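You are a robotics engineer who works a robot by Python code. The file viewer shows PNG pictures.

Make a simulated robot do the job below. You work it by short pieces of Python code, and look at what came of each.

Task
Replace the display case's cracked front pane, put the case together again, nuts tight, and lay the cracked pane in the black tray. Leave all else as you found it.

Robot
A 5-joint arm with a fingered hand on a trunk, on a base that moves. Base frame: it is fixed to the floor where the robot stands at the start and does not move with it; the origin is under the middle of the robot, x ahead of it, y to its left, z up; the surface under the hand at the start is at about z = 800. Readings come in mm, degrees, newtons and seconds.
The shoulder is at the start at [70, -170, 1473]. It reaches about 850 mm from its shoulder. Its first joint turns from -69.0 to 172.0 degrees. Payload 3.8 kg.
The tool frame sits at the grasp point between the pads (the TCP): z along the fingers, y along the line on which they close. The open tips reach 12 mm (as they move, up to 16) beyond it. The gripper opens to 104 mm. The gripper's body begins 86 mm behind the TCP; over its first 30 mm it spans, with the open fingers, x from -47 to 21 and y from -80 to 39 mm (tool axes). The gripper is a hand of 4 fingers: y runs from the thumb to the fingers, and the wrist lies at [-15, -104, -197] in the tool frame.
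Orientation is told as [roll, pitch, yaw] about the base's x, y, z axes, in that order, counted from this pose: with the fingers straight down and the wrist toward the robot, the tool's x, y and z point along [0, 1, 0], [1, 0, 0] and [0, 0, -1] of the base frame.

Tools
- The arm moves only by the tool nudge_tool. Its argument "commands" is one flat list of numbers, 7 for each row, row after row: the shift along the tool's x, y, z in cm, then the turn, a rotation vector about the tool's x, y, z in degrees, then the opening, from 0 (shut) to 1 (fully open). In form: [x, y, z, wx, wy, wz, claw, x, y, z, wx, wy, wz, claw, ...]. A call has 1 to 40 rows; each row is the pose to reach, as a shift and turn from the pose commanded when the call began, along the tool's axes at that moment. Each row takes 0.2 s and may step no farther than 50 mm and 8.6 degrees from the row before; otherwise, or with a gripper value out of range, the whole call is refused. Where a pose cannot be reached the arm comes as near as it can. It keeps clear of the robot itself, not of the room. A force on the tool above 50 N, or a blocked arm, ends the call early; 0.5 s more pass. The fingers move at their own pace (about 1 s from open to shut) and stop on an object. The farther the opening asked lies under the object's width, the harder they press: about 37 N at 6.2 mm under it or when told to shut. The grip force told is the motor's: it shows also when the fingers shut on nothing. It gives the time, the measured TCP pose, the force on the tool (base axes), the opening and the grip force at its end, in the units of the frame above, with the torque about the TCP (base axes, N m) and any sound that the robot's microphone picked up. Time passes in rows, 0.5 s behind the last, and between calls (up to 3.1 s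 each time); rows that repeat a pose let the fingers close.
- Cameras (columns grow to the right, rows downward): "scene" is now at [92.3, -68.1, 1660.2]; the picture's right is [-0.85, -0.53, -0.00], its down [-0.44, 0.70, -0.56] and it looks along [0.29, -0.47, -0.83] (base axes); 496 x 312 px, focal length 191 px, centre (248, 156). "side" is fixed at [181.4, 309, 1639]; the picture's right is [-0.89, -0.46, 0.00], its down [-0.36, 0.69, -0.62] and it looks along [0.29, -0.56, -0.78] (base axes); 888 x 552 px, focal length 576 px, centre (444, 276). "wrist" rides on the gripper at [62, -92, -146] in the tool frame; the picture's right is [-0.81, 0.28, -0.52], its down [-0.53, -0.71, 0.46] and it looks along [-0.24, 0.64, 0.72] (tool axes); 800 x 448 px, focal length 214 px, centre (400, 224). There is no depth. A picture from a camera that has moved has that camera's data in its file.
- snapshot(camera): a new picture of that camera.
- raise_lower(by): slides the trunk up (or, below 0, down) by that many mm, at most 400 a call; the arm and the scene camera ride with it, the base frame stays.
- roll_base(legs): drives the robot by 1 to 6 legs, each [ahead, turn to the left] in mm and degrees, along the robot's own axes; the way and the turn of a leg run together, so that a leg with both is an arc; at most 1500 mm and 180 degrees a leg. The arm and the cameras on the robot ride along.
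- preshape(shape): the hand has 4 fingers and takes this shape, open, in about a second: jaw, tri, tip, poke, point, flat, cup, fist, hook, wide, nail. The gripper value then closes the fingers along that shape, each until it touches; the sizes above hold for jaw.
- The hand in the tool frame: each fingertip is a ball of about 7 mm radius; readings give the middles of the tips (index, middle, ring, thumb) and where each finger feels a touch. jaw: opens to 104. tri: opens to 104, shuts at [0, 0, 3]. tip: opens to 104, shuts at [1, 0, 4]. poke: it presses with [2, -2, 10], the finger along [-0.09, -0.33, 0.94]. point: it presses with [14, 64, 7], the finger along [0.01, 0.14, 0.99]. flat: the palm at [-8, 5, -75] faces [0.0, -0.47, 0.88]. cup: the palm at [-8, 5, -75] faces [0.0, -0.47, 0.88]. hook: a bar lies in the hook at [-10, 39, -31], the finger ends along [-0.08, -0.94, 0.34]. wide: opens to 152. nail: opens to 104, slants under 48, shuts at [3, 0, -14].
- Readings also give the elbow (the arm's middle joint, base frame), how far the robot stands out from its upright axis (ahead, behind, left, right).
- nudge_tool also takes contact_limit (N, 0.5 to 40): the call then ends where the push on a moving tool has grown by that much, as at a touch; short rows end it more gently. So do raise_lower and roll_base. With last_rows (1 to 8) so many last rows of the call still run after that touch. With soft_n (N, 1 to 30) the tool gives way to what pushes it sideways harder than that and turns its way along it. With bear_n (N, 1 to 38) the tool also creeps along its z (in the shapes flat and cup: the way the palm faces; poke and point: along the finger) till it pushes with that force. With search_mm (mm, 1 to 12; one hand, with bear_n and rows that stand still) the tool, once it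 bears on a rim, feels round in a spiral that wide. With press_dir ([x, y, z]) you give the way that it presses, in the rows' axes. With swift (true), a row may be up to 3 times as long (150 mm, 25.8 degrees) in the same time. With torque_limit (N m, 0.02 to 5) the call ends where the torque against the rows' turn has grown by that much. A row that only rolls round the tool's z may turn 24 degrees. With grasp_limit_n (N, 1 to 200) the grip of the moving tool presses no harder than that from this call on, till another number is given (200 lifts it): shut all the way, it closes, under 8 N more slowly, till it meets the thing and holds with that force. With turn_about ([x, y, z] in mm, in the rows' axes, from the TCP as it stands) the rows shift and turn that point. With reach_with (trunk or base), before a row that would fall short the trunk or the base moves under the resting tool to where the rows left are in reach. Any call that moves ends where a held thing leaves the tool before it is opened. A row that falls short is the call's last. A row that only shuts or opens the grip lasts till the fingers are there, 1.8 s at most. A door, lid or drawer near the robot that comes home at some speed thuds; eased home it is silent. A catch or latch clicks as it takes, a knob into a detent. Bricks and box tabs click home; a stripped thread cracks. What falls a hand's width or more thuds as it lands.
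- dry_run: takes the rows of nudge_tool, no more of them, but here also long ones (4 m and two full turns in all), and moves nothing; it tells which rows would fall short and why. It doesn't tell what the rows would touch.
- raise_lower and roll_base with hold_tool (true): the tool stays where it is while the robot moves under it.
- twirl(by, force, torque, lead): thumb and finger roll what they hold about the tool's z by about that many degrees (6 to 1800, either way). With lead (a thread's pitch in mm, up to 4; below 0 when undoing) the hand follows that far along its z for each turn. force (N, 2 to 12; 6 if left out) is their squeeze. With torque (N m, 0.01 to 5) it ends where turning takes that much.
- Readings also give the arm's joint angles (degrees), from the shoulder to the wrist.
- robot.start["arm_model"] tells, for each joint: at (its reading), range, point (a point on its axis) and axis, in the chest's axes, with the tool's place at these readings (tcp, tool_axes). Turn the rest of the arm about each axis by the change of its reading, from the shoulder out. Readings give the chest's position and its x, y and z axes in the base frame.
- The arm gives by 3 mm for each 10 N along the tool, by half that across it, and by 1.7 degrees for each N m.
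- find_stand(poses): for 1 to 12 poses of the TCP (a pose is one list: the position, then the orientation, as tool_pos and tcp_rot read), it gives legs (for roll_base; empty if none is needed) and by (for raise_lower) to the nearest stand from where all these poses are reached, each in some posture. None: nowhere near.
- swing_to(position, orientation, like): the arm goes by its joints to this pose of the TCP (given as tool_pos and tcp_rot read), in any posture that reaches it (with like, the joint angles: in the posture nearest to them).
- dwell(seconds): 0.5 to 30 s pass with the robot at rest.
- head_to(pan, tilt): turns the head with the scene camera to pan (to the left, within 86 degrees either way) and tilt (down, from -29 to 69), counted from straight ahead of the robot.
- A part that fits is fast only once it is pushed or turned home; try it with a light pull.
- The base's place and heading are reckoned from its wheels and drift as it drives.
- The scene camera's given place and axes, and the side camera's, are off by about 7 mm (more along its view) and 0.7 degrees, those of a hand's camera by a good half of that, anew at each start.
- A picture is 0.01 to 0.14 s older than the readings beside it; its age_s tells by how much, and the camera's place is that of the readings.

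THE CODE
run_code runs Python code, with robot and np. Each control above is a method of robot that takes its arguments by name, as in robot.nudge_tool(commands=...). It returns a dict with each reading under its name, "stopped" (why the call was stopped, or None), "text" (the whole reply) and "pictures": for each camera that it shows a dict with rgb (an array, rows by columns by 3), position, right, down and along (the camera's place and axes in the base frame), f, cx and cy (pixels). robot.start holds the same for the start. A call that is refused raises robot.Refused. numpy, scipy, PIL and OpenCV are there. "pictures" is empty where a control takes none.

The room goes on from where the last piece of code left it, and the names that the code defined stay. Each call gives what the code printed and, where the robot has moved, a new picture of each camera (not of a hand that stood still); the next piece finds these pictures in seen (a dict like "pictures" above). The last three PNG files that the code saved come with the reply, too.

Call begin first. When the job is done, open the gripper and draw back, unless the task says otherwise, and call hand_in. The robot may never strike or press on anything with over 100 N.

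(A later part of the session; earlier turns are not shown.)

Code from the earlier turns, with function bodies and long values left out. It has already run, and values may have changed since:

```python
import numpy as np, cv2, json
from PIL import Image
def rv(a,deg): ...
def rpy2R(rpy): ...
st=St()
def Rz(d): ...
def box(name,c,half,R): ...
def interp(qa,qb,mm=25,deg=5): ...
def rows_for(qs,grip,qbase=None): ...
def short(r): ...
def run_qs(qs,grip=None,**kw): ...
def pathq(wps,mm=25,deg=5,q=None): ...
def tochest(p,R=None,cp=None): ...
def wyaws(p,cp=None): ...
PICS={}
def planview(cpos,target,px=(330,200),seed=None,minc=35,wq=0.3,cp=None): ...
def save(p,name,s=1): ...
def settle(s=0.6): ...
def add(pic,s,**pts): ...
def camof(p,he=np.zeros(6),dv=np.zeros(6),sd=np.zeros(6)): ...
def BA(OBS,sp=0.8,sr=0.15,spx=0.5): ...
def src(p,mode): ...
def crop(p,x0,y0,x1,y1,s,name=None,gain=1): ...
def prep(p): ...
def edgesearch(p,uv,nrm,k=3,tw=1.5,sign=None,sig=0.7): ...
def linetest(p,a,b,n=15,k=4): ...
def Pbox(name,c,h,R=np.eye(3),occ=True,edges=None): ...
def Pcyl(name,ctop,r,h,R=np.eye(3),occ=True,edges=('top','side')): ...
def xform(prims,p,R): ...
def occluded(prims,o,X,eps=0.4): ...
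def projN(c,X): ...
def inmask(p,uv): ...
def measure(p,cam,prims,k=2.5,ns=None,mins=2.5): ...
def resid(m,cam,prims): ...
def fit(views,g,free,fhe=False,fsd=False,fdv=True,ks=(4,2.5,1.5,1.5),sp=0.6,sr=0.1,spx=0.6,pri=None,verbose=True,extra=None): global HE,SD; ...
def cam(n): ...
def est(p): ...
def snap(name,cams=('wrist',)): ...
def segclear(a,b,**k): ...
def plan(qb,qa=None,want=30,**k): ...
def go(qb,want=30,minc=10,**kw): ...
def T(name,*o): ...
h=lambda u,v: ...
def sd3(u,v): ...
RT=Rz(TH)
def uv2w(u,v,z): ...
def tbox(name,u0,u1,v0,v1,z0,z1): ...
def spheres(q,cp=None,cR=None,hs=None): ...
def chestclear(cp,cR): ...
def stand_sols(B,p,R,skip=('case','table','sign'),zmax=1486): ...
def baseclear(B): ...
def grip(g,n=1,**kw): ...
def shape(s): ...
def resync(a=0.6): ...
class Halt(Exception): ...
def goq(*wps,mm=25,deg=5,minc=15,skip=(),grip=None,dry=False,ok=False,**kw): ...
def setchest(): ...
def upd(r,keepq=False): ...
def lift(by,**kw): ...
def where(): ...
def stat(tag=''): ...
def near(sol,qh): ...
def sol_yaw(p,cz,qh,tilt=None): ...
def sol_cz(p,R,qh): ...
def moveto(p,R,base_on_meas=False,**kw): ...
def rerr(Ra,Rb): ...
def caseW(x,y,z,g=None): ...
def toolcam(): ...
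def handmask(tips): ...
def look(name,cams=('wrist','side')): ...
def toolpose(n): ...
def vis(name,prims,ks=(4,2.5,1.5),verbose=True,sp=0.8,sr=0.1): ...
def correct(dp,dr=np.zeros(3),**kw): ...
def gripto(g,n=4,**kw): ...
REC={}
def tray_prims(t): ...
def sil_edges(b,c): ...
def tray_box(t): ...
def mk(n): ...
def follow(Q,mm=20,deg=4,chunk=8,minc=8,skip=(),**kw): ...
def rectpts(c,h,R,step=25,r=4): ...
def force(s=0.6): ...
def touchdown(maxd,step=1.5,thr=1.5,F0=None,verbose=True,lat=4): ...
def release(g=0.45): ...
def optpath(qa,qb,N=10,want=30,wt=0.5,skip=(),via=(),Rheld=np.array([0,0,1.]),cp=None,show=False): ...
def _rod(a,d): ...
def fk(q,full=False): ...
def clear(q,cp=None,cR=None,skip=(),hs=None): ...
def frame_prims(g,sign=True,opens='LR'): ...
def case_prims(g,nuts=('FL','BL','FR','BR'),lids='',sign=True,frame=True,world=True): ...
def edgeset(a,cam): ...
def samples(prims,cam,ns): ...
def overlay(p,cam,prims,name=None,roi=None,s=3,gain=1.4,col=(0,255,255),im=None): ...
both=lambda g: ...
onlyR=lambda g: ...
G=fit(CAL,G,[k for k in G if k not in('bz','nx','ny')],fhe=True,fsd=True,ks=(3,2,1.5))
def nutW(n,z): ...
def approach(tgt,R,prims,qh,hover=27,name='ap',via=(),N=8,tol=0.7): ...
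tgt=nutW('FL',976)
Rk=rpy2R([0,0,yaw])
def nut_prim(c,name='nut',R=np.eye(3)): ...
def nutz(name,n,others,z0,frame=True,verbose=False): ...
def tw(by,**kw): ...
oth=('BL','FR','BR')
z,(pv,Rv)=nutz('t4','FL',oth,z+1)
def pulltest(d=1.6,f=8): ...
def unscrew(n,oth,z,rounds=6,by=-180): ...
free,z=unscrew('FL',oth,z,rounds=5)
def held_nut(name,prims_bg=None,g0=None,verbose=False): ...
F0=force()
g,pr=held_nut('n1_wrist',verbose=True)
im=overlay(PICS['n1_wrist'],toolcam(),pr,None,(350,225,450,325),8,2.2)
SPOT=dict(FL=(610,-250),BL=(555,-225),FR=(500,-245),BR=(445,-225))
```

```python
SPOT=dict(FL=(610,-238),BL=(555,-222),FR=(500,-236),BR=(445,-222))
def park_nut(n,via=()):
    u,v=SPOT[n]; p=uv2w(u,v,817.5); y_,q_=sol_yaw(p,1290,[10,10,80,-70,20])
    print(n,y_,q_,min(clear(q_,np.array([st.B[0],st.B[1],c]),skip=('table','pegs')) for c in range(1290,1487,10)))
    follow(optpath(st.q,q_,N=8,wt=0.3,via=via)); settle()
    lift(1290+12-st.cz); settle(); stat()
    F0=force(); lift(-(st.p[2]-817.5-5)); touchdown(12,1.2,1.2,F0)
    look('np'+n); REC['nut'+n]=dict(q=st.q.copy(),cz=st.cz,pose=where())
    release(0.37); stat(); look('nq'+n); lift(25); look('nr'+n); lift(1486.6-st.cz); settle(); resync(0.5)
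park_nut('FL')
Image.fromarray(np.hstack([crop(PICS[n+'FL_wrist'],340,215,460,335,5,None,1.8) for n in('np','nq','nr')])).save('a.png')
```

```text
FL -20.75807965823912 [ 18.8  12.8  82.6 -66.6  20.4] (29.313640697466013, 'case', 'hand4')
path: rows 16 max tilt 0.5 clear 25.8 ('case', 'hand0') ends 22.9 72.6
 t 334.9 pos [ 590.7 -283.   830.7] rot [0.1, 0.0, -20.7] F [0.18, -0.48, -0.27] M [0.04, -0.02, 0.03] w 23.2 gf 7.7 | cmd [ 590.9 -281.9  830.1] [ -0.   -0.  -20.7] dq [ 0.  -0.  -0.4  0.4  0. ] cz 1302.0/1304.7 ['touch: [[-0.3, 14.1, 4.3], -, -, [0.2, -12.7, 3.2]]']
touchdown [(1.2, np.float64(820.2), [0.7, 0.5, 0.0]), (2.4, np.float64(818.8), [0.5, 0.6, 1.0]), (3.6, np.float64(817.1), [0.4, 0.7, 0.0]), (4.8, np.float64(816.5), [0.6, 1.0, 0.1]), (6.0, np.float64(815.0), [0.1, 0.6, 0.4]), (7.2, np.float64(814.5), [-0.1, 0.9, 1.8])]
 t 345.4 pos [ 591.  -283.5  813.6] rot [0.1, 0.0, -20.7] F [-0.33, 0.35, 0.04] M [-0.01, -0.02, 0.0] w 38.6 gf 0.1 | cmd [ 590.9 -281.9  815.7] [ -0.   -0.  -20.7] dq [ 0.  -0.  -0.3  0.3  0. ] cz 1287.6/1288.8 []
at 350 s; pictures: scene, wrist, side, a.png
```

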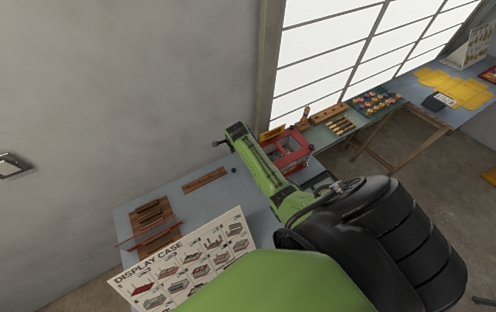

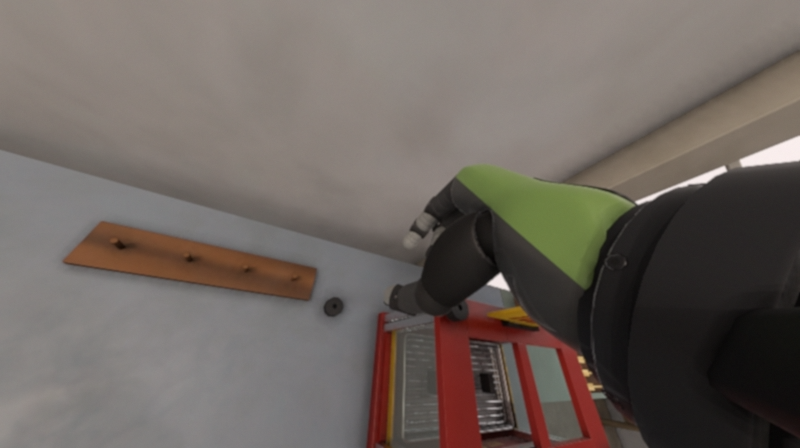

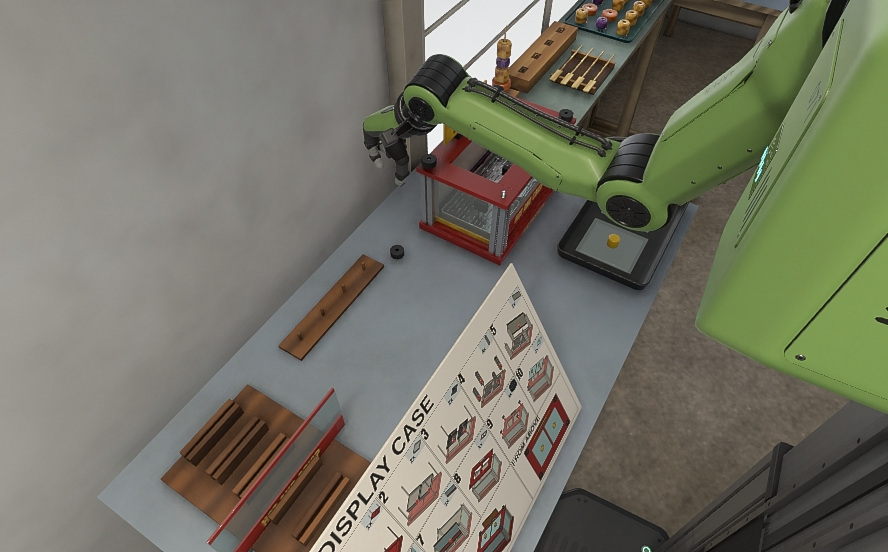

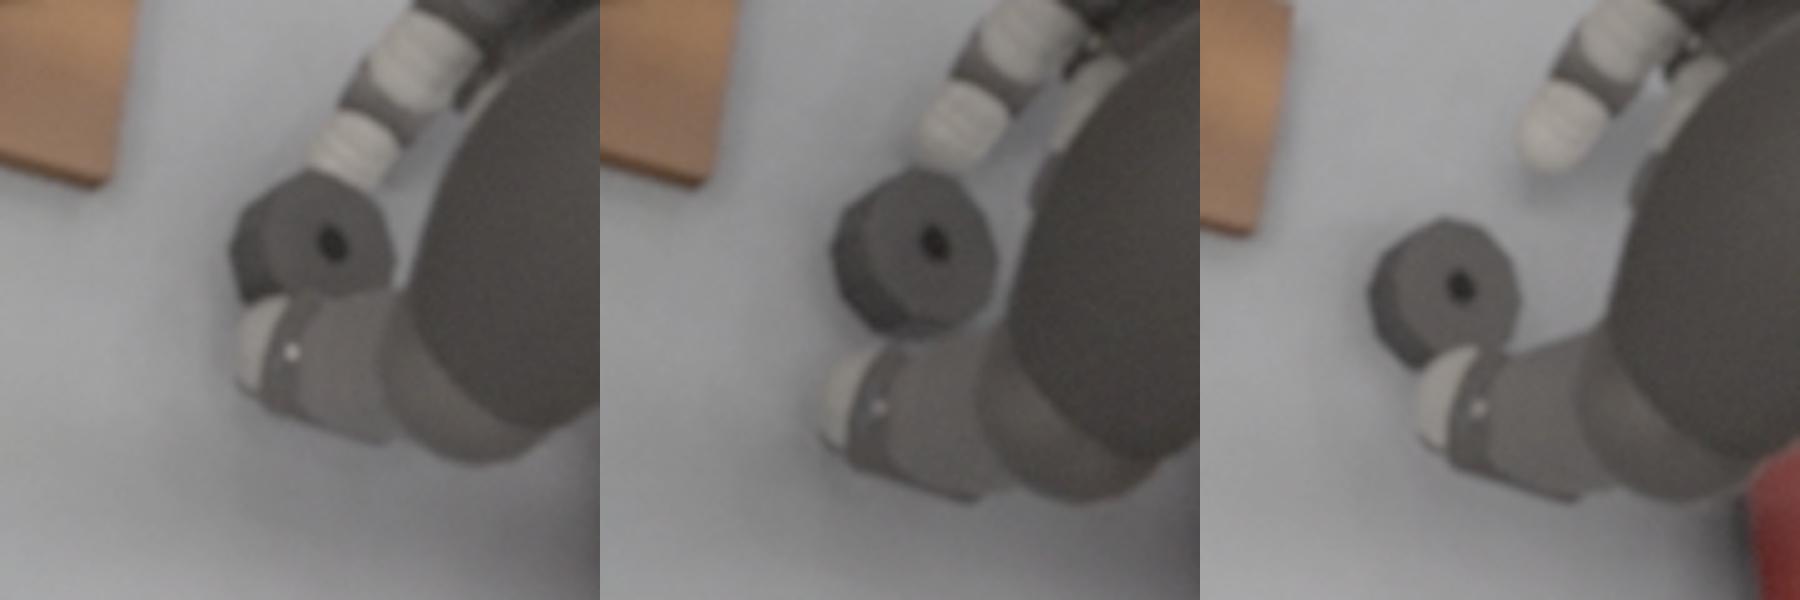

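```python
def addnut(n): u,v=SPOT[n]; tbox('nut'+n,u-13,u+13,v-13,v+13,802,819)
addnut('FL')
for n in ('BL','BR','FR'):
    for yw in (-12,-4,4,12,20):
        try:
            cz_,q_=sol_cz(nutW(n,976),rpy2R([0,0,yw]),[-53,120,80,10,120]); cp_=np.array([0,0,cz_]); print(n,yw,round(cz_),q_,clear(q_,cp_,skip=('case',)),round(chestclear(cp_,np.eye(3))))
        except Halt: print(n,yw,None)
tgt=nutW('BL',976); Rk=rpy2R([0,0,2]); cz,q=sol_cz(tgt,Rk,[-53,135,95,0,130])
VIA_A=[[-5,30,115,-90,55],[-30,55,120,-65,80],[-48,90,110,-30,100]]
Q=optpath(st.q,q,N=12,wt=0.1,via=VIA_A,show=True)
```

```text
BL -12 1330 [-63.9 144.8  94.1 -16.6 155. ] (11.496613259024123, 'sign', 'hand4') 118
BL -4 1287 [-56.  140.6  95.7  -9.5 143.9] (10.193261815124607, 'sign', 'hand4') 98
BL 4 1254 [-50.4 137.8  95.2  -1.6 134.6] (9.098941221444392, 'sign', 'hand4') 82
BL 12 1224 [-46.1 136.   93.4   7.  126.8] (8.250567920680595, 'sign', 'hand4') 68
BL 20 1193 [-42.5 135.2  90.6  16.4 120.2] (7.678742631546193, 'sign', 'hand4') 50
BR -12 1213 [-58.4 123.6  51.   30.4 133.5] (28.30616834682928, 'sign', 'hand4') 63
BR -4 1164 [-54.7 123.9  45.1  42.  127.1] (29.429683915739957, 'sign', 'hand4') 21
BR 4 None
BR 12 None
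BR 20 None
FR -12 1374 [-54.7  98.9  74.2   8.5 108.6] (103.86129143816271, 'sign', 'hand2') 138
FR -4 1364 [-53.4  98.5  71.1  16.5 101.7] (99.81710496429871, 'sign', 'hand2') 134
FR 4 1352 [-52.7  98.9  67.7  24.8  95.7] (96.39350093338241, 'sign', 'hand2') 128
FR 12 1336 [-52.3  99.9  64.   33.3  90.4] (93.71310173071988, 'sign', 'hand2') 121
FR 20 1318 [-52.3 101.4  60.1  42.   85.4] (91.88040215376749, 'sign', 'hand2') 112
path: rows 42 max tilt 18.2 clear 30.0 ('case', 'hand1') ends 72.7 81.2
   [ 11.6  17.7  89.9 -65.   29. ] [ 559.9 -316.8 1014.7] [  1.1  -3.5 -26.5] 39 case hand0
   [  4.2  23.3  96.7 -62.6  37.7] [ 528.  -348.1 1020.1] [  2.2  -7.1 -30.7] 33 case hand1
   [ -3.6  30.1 102.7 -59.4  46.6] [ 496.8 -376.7 1030.1] [  3.1 -10.8 -32.8] 34 case hand1
   [-11.6  38.4 107.7 -54.9  55.8] [ 469.2 -401.2 1044.8] [  3.7 -14.3 -32.5] 47 case hand1
   [-19.6  48.6 111.5 -49.3  65.2] [ 448.9 -419.4 1063.9] [  3.7 -16.9 -29.3] 65 case hand1
   [-27.   60.5 113.7 -43.   74.9] [ 438.7 -429.5 1084.9] [  3.2 -18.  -23.7] 85 case hand1
   [-33.4  73.7 114.2 -36.1  84.9] [ 439.4 -431.8 1105.4] [  2.6 -17.  -16.7] 106 case hand1
   [-38.7  87.5 113.1 -29.2  95. ] [ 450.2 -428.6 1124.7] [  2.1 -14.3 -10. ] 123 sign hand0
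   [-42.8 101.2 110.5 -22.4 105.3] [ 469.9 -421.9 1143.5] [  1.8 -10.6  -4.5] 126 sign hand0
   [-46.  114.3 106.5 -15.8 115.8] [ 497.1 -412.6 1162.6] [ 1.5 -6.7 -0.8] 133 sign hand0
   [-48.9 126.7 101.4  -9.6 126.3] [ 530.9 -399.3 1182.1] [ 0.9 -3.   1.2] 121 wall hand2
   [-51.7 138.4  95.5  -3.7 136.8] [ 569.7 -377.6 1201.5] [-0.  0.  2.] 81 wall hand2
at 350 s; pictures: none, as the robot has not moved
```

```python
def rods_prims(g,rods): return [Pcyl('rod'+n,nutW(n,g.get('rz',975.5)),3,13,edges=()) for n in rods]
def hover(tgt,R,prims,name,h=22,tol=0.7):
    cz,q=sol_cz(tgt,R,st.q); lift(cz+h-st.cz); settle()
    for i in range(3):
        pv,Rv=vis(name,prims,verbose=False); e=(tgt-pv); print('err',e,rerr(R,Rv),'med %.2f n %d'%(np.median(np.abs(st.E[name+'_wrist'])),len(st.E[name+'_wrist'])))
        if np.hypot(e[0],e[1])<tol or i==2: break
        correct(e*[1,1,0]*(1 if i==0 else .7)); settle()
    return pv,Rv
gripto(0.42,2)
follow(Q); REC['pathBL']=Q
lift(cz+70-st.cz); settle(); stat()
pv,Rv=hover(tgt,Rk,case_prims(G,nuts=('BL','FR','BR')),'nBL'); stat()
overlay(PICS['nBL_wrist'],cam('nBL_wrist'),case_prims(G,nuts=('BL','FR','BR')),'a.png',(250,150,560,448),3)
crop(PICS['nBL_side'],360,40,540,220,5,'b.png',1.3)
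```

```text
t 362.5 pos [ 569.7 -378.2 1046.9] rot [-0.1, -0.2, 1.9] F [0.25, 0.05, -0.09] M [-0.01, 0.02, -0.01] w 43.3 gf 0.1 | cmd [ 570.1 -377.4 1046.4] [-0. -0.  2.] dq [-0.1  0.   0.  -0.2  0. ] cz 1331.3/1332.2 []
err [ -0.4   0.5 -23.8] [ 0.2 -0.   0. ] med 0.24 n 173
 t 364.3 pos [ 569.4 -377.3  998.5] rot [-0.2, -0.1, 1.9] F [0.09, 0.04, -0.33] M [0.0, -0.01, -0.01] w 43.3 gf 0.1 | cmd [ 570.1 -377.4  998.4] [-0. -0.  2.] dq [-0.2  0.1  0.  -0.3  0.1] cz 1283.3/1284.5 []
at 364 s; pictures: scene, wrist, side, a.png, b.png
```

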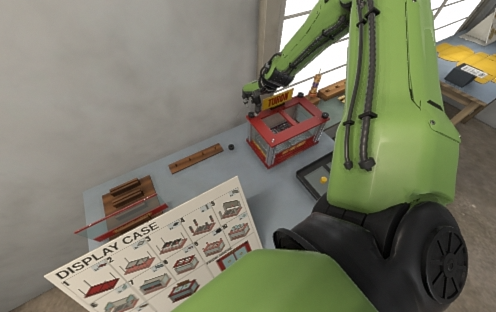

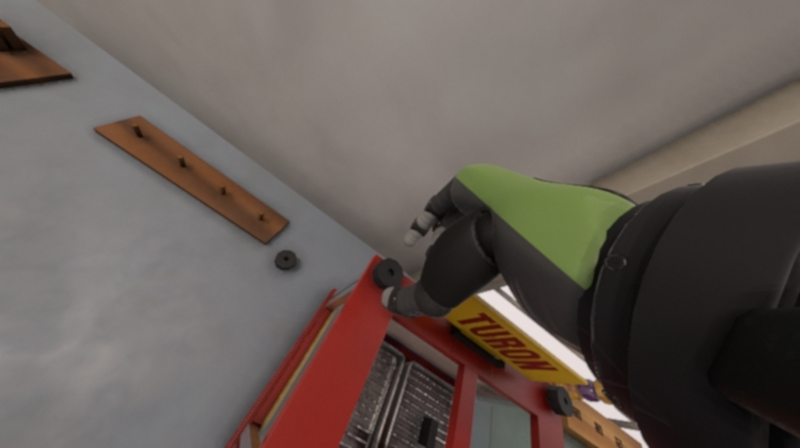

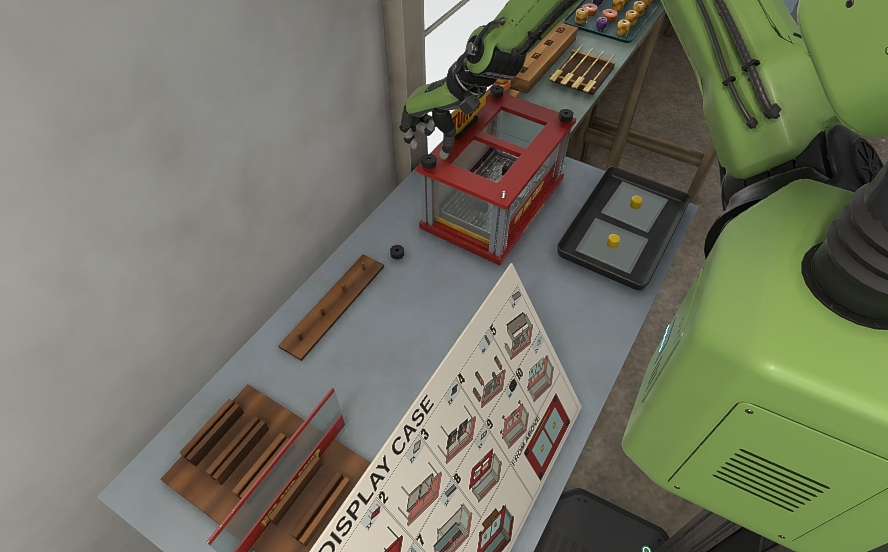

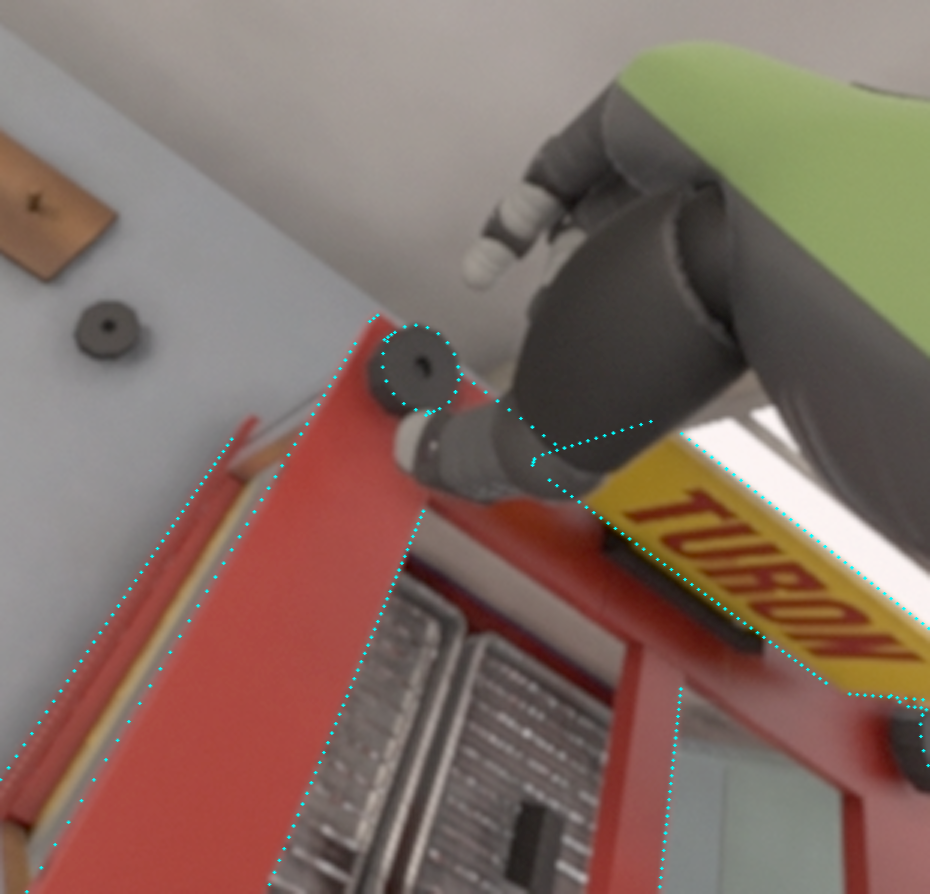

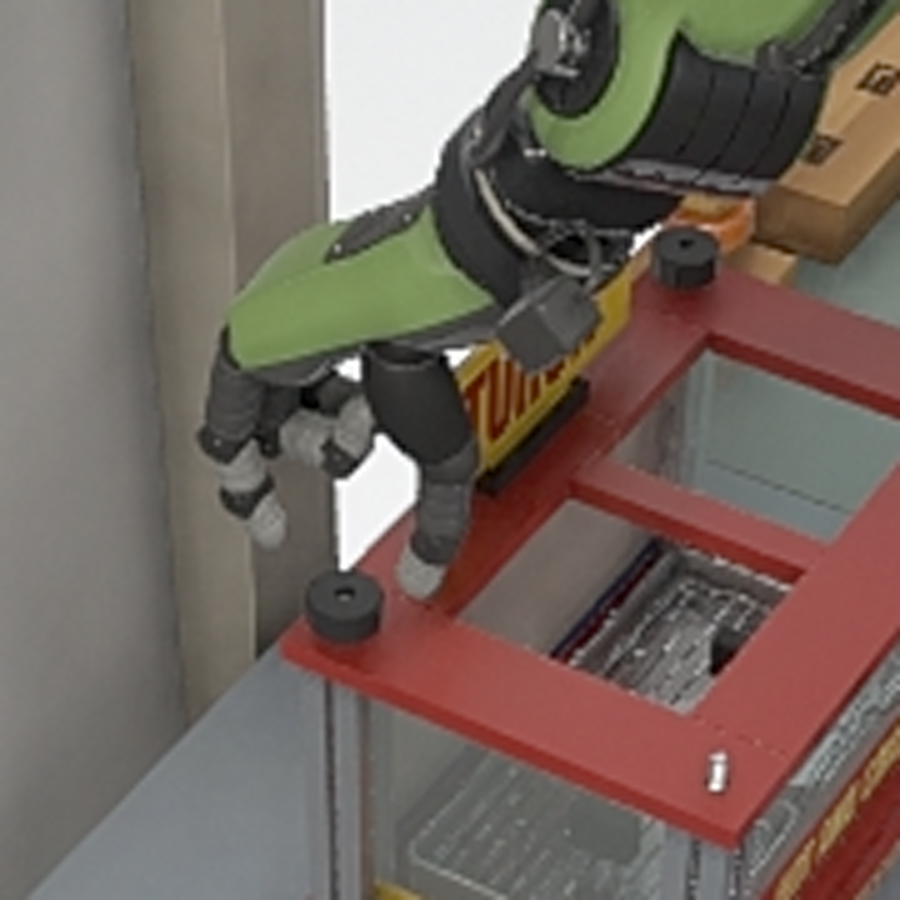

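```python
def undo(n,oth,tgt,pv):
    r=lift(tgt[2]-pv[2],contact_limit=3); settle(); stat()
    if r['stopped']: raise Halt('touched')
    z,(pv,Rv)=nutz('tn',n,oth,977.5); print('start nut top %.2f'%z,tgt-pv)
    gripto(0.33,2); grip(0,grasp_limit_n=10); stat()
    for by,f in ((-120,10),(-300,8),(-300,8),(-270,8)):
        tw(by,force=f); z,(pv,Rv)=nutz('tn',n,oth,z-by/360*1.2); e=nutW(n,z-2)-pv; print('   nut top %.2f'%z,'tcp err',e)
        if np.hypot(e[0],e[1])>1.2: correct(e*[.7,.7,0])
        if e[2]>0.5: lift(e[2])
    return unscrew(n,oth,z,rounds=4,by=-150)
free,z=undo('BL',('FR','BR'),tgt,pv); print(free,z); stat()
look('tn'); crop(PICS['tn_wrist'],360,225,440,305,8,'a.png',2.2)
```

```text
t 366.9 pos [ 570.3 -379.   975. ] rot [-0.1, -0.2, 1.9] F [0.01, -0.1, -0.07] M [-0.03, -0.03, 0.01] w 43.3 gf 0.1 | cmd [ 570.1 -377.4  973.8] [-0. -0.  2.] dq [-0.2  0.1  0.  -0.2  0.1] cz 1258.6/1260.6 []
start nut top 977.93 [-0.5  0.6  0.6]
 t 369.4 pos [ 570.1 -379.3  974.8] rot [-0.1, -0.2, 1.8] F [-0.34, -0.03, 0.22] M [0.0, 0.02, -0.03] w 22.2 gf 10.0 | cmd [ 570.1 -377.4  973.8] [-0. -0.  2.] dq [-0.2  0.1  0.  -0.3  0.1] cz 1258.6/1260.6 ['touch: [[1.3, 12.9, 4.5], -, -, [-0.1, -13.7, 3.1]]']
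twirl -120 {'force': 10} | contact_force: [0.6, -0.8, 0.5] | width: 29.3 | grasp_force: 0.0 | fingers rolled: -122.0 | strokes: 5 | pos [ 570.2 -379.2  975. ] [-0.1, -0.2, 1.9]
   nut top 978.40 tcp err [-0.5  0.8  1. ]
twirl -300 {'force': 8} | contact_force: [1.2, -0.5, -0.1] | mean force: [-0.16, 0.08, 0.02] | width: 30.8 | grasp_force: 0.0 | fingers rolled: -298.0 | strokes: 8 | pos [ 571.2 -378.4  975.1] [-0.1, 0.0, 1.9]
   nut top 979.61 tcp err [-0.6  0.6  1.9]
twirl -300 {'force': 8} | contact_force: [-0.6, 0.9, -0.2] | mean force: [0.04, -0.2, -0.08] | width: 32.8 | grasp_force: 0.1 | fingers rolled: -297.0 | strokes: 9 | pos [ 570.1 -377.2  976.9] [0.0, -0.2, 2.0]
   nut top 980.94 tcp err [-0.7  0.3  1.1]
twirl -270 {'force': 8} | contact_force: [-0.1, -0.3, 0.0] | mean force: [-0.48, -0.45, 0.16] | width: 30.4 | grasp_force: 0.0 | fingers rolled: -270.0 | strokes: 8 | pos [ 570.1 -377.6  979.2] [0.0, -0.3, 2.1]
   nut top 981.88 tcp err [-0.8  0.6  1. ]
   pull: held [-0.8 -0.3 -2.5] 1.6
twirl -150 {'force': 8} | contact_force: [0.2, 0.0, -0.4] | width: 32.6 | grasp_force: 0.2 | fingers rolled: -148.0 | strokes: 4 | pos [ 570.1 -377.8  980. ] [0.0, -0.2, 2.0]
   nut top 982.08 tcp err [-0.5  0.6  0.2]
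   pull: free [ 0.4 -0.1  0.1]
True 982.080037663839
 t 458.5 pos [ 570.2 -378.   983.4] rot [-0.1, -0.2, 2.0] F [-0.94, -0.24, 0.09] M [-0.01, 0.0, -0.01] w 22.6 gf 8.3 | cmd [ 570.1 -377.4  982.8] [-0. -0.  2.] dq [ 0.  -0.1  0.1 -0.2 -0.1] cz 1267.6/1267.4 ['touch: [[0.2, 13.5, 4.0], -, -, [1.9, -12.5, 3.6]]']
at 459 s; pictures: scene, wrist, side, a.png
```

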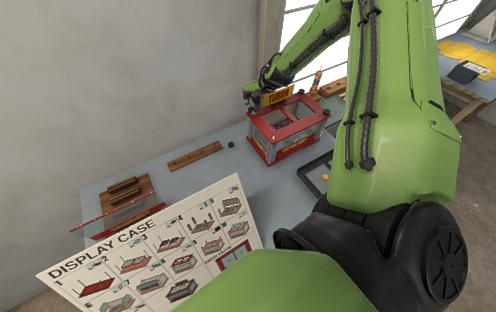

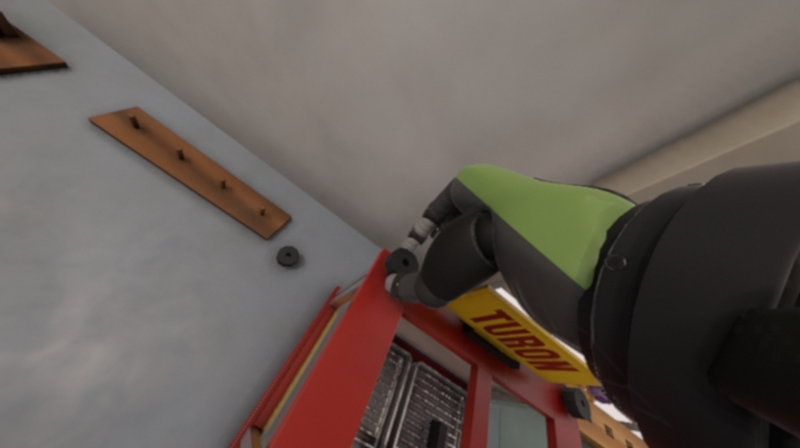

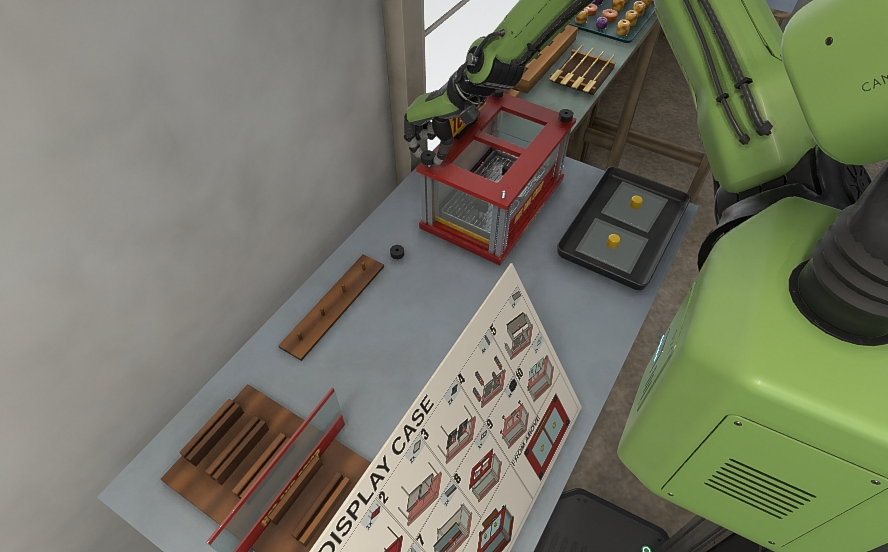

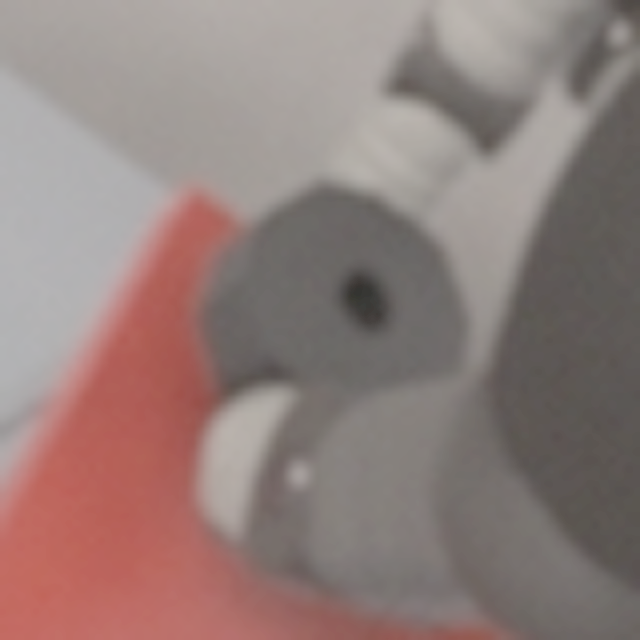

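```python
def park_nut(n,via=(),N=8):
    u,v=SPOT[n]; p=uv2w(u,v,815.5); y_,q_=sol_yaw(p,1288,[10,10,80,-70,20])
    print(n,y_,q_,min(clear(q_,np.array([st.B[0],st.B[1],c]),skip=('table','pegs')) for c in range(1288,1487,10)))
    follow(optpath(st.q,q_,N=N,wt=0.15,via=via)); settle(); stat()
    if st.r['width']<15: raise Halt('nut lost?')
    lift(1288+12-st.cz); settle()
    F0=force(); lift(-(st.p[2]-815.5-4)); touchdown(10,1.2,1.2,F0)
    look('np'+n); REC['nut'+n]=dict(q=st.q.copy(),cz=st.cz,pose=where())
    release(0.37); stat(); look('nq'+n); lift(25); look('nr'+n); lift(1486.6-st.cz); settle(); resync(0.5); addnut(n)
    Image.fromarray(np.hstack([crop(PICS[k+n+'_wrist'],340,215,460,335,5,None,1.8) for k in('np','nq','nr')])).save('a.png')
F0=force(); lift(7); print(force()-F0); lift(25); look('n2'); lift(1486.6-st.cz); settle()
park_nut('BL',via=[REC['pathBL'][i] for i in (8,5,2)],N=12)
```

```text
[ 0.6  0.6 -0.7]
BL -18.928102936875955 [  9.2  12.5  96.2 -70.5  20.8] (4.949478728510268, 'nutFL', 'hand0')
path: rows 41 max tilt 13.1 clear 31.3 ('case', 'hand1') ends 80.9 85.3
 t 475.0 pos [ 534.7 -262.5 1013.6] rot [0.0, 0.0, -18.9] F [-0.27, 0.16, 0.04] M [-0.02, 0.02, 0.03] w 22.9 gf 7.9 | cmd [ 536.6 -261.9 1014.1] [ -0.    0.  -18.9] dq [-0.3  0.1  0.3 -0.   0.1] cz 1486.6/1485.2 ['touch: [[-0.3, 12.8, 2.3], -, -, [-0.1, -13.8, 2.2]]']
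touchdown [(1.2, np.float64(818.3), [0.1, 0.2, -0.2]), (2.4, np.float64(817.5), [-0.2, -0.2, -0.2]), (3.6, np.float64(816.6), [0.1, 0.2, -0.1]), (4.8, np.float64(813.5), [0.3, -0.0, 0.1]), (6.0, np.float64(813.7), [0.2, 0.1, -0.2]), (7.2, np.float64(813.4), [0.2, 0.2, 1.3])]
 t 489.4 pos [ 535.  -262.   813.4] rot [0.0, 0.0, -18.9] F [0.1, 0.14, -0.03] M [0.0, -0.01, -0.02] w 38.1 gf 0.1 | cmd [ 536.6 -261.9  814. ] [ -0.    0.  -18.9] dq [-0.3 -0.   0.1  0.1  0.1] cz 1286.5/1285.8 []
at 494 s; pictures: scene, wrist, side, a.png
```

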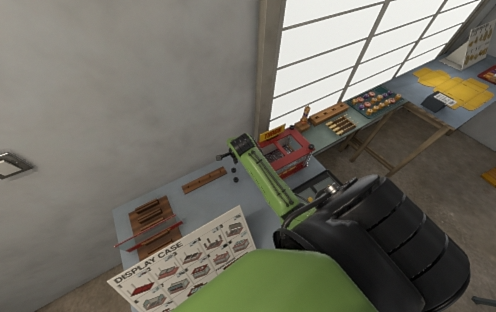

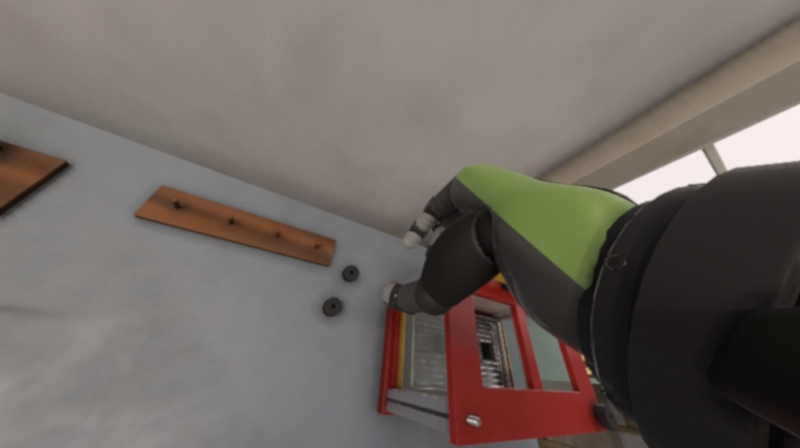

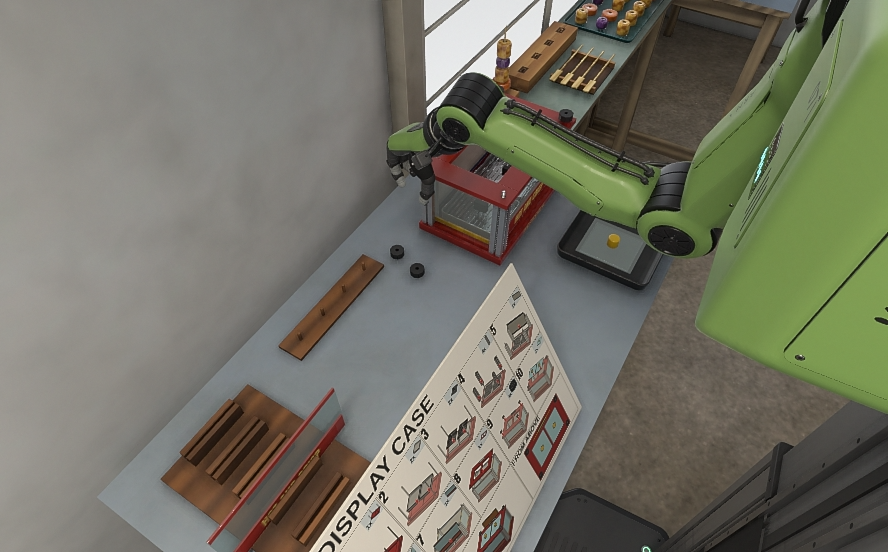

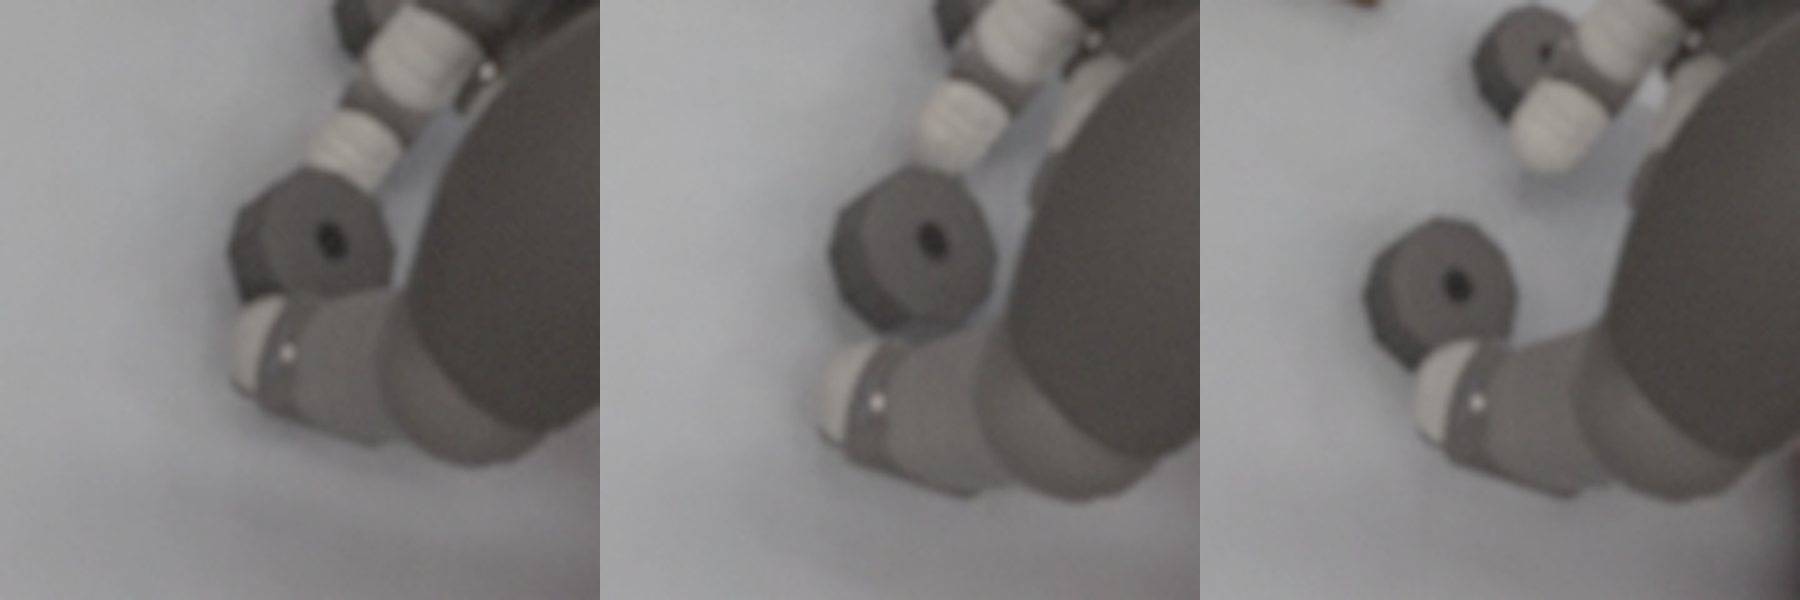

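```python
gripto(0.42,2)
tgt=nutW('FR',976); Rk=rpy2R([0,0,-4]); cz,q=sol_cz(tgt,Rk,[-53,100,70,15,100])
Q=optpath(st.q,q,N=12,wt=0.1,via=[[-5,30,115,-90,55],[-30,55,115,-60,80]]); follow(Q); REC['pathFR']=Q
lift(cz+60-st.cz); settle(); stat()
pv,Rv=hover(tgt,Rk,case_prims(G,nuts=('FR','BR')),'nFR')
free,z=undo('FR',('BR',),tgt,pv); print(free,z); stat()
look('tn'); crop(PICS['tn_wrist'],360,225,440,305,8,'a.png',2.2)
```

```text
path: rows 36 max tilt 13.9 clear 29.8 ('case', 'hand1') ends 85.1 108.8
 t 503.8 pos [ 400.7 -615.2 1035. ] rot [0.1, -0.1, -3.6] F [0.32, 0.05, -0.16] M [-0.04, -0.02, 0.01] w 44.0 gf 0.0 | cmd [ 401.3 -615.9 1035.7] [ 0.  -0.1 -4.1] dq [ 0.2 -0.2  0.2 -0.  -0.4] cz 1424.0/1423.4 []
err [  0.7  -0.3 -19.7] [-0.1  0.3 -0.2] med 0.30 n 223
err [ -0.    0.2 -20.3] [ 0.   0.3 -0.1] med 0.33 n 222
 t 509.6 pos [ 401.5 -615.8  975.8] rot [0.0, -0.2, -3.8] F [-0.19, 0.1, 0.13] M [-0.01, 0.02, 0.02] w 44.0 gf 0.0 | cmd [ 402.  -616.2  977.5] [ 0.  -0.1 -4.1] dq [ 0.2 -0.1  0.1 -0.  -0.4] cz 1365.0/1365.2 []
start nut top 977.18 [-0.4  0.2 -0.1]
 t 512.1 pos [ 401.4 -615.7  975.4] rot [-0.1, -0.3, -3.9] F [0.04, 0.08, 0.17] M [0.03, 0.01, 0.01] w 19.8 gf 9.7 | cmd [ 402.  -616.2  977.5] [ 0.  -0.1 -4.1] dq [ 0.2 -0.2  0.2 -0.  -0.4] cz 1365.0/1365.1 ['touch: [[0.0, 13.7, 3.6], -, -, [0.6, -14.0, 3.3]]']
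twirl -120 {'force': 10} | contact_force: [0.4, -0.3, 0.1] | width: 30.2 | grasp_force: 0.0 | fingers rolled: -120.0 | strokes: 4 | pos [ 402.2 -616.8  977. ] [0.1, -0.3, -3.9]
   nut top 977.44 tcp err [-0.2 -0.1 -0.3]
twirl -300 {'force': 8} | contact_force: [0.8, 0.2, 1.4] | mean force: [0.8, -0.28, 0.07] | width: 30.9 | grasp_force: 0.0 | fingers rolled: -300.0 | strokes: 9 | pos [ 402.2 -616.9  977. ] [0.1, -0.3, -3.9]
   nut top 978.61 tcp err [-0.1  0.1  0.8]
twirl -300 {'force': 8} | contact_force: [0.3, 0.5, 0.1] | mean force: [-0.42, -0.19, 0.1] | width: 34.8 | grasp_force: 0.0 | fingers rolled: -300.0 | strokes: 9 | pos [ 401.5 -616.8  976.8] [0.1, -0.1, -3.8]
   nut top 979.60 tcp err [-0.3  0.1  1.2]
twirl -270 {'force': 8} | contact_force: [-0.1, 0.0, 0.1] | mean force: [-0.3, 0.19, -0.14] | width: 33.6 | grasp_force: 0.0 | fingers rolled: -272.0 | strokes: 8 | pos [ 401.1 -615.9  977.7] [0.0, -0.2, -3.8]
   nut top 980.85 tcp err [-0.1  0.1  1.2]
   pull: held [ 0.2 -0.1 -2.3] 1.6
twirl -150 {'force': 8} | contact_force: [0.5, -0.1, -0.2] | width: 32.8 | grasp_force: 0.2 | fingers rolled: -155.0 | strokes: 5 | pos [ 402.9 -616.   979.9] [0.1, -0.2, -3.7]
   nut top 981.28 tcp err [-0.6  0.1  0.6]
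   pull: free [-0.9  0.6 -0.4]
True 981.2795827625353
 t 602.8 pos [ 401.9 -615.6  982.7] rot [0.1, -0.2, -3.7] F [0.12, 0.43, -0.19] M [0.0, -0.03, 0.02] w 22.3 gf 7.8 | cmd [ 402.  -616.2  983.7] [ 0.  -0.1 -4.1] dq [ 0.2 -0.2  0.1  0.1 -0.4] cz 1371.2/1371.9 ['touch: [[0.5, 12.7, 4.3], -, -, [0.1, -14.0, 3.6]]']
at 603 s; pictures: scene, wrist, side, a.png
```

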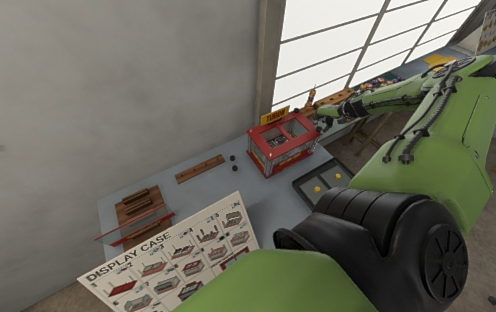

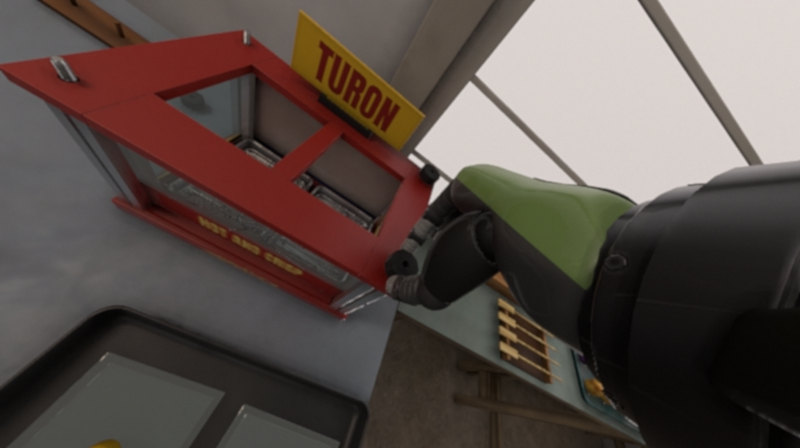

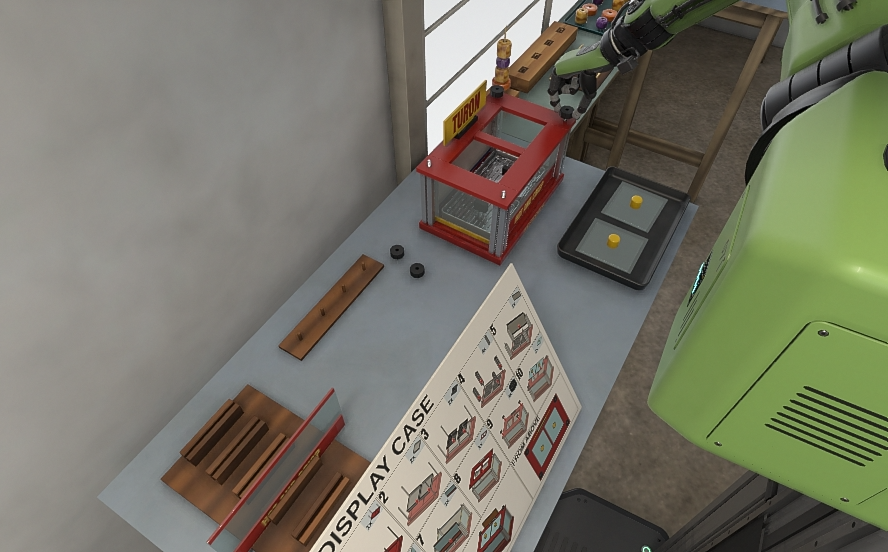

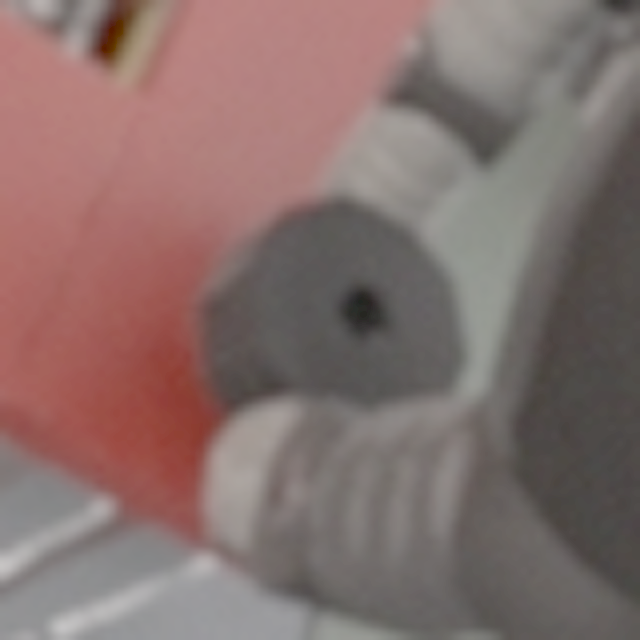

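```python
X=T('skewer tip',(cam('rp3_wrist'),634,106),(cam('v1_wrist'),347,15),(cam('v5_wrist'),406.5,24.5),(cam('v4_wrist'),446.5,141)); print(RT.T@X)
F0=force(); lift(7); print(force()-F0); lift(25); look('n3'); lift(1486.6-st.cz); settle()
park_nut('FR',via=[REC['pathFR'][i] for i in (8,5,2)],N=12)
crop(PICS['n3_wrist'],0,0,500,330,3,'b.png',1.5)
```

```text
skewer tip [ 616.6 -810.1 1007.2] [[1.3, 0.0], [-0.4, 0.4], [-0.0, 0.0], [-0.3, 0.2]]
[ 674.3 -762.7 1007.2]
[-0.2 -0.4 -0.3]
FR -22.00207268702447 [ -0.1  15.8 106.9 -72.9  26.9] (8.859354296155864, 'nutBL', 'hand0')
path: rows 37 max tilt 10.4 clear 30.0 ('case', 'hand0') ends 109.1 71.5
 t 616.1 pos [ 480.7 -273.8 1015.6] rot [-0.1, 0.0, -22.1] F [0.08, -0.12, -0.13] M [0.01, -0.01, -0.02] w 22.0 gf 7.7 | cmd [ 481.2 -272.5 1014.6] [ -0.1  -0.  -22. ] dq [ 0.   0.2  0.2 -0.3  0.1] cz 1486.6/1486.5 ['touch: [[1.1, 13.1, 3.3], -, -, [-0.9, -14.0, 2.9]]']
touchdown [(1.2, np.float64(817.9), [0.5, -0.7, -0.1]), (2.4, np.float64(816.2), [-0.4, 0.0, -0.3]), (3.6, np.float64(815.3), [0.0, -0.3, -0.0]), (4.8, np.float64(814.0), [0.2, -0.4, 1.0]), (6.0, np.float64(813.5), [0.0, -0.6, 3.7])]
 t 629.0 pos [ 481.3 -273.8  812.8] rot [-0.1, 0.0, -22.1] F [-0.06, 0.14, -0.28] M [0.0, -0.01, 0.01] w 37.9 gf 0.1 | cmd [ 481.2 -272.5  811.2] [ -0.1  -0.  -22. ] dq [-0.1  0.1 -0.4  0.4  0.1] cz 1283.2/1287.2 []
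at 633 s; pictures: scene, wrist, side, a.png, b.png
```

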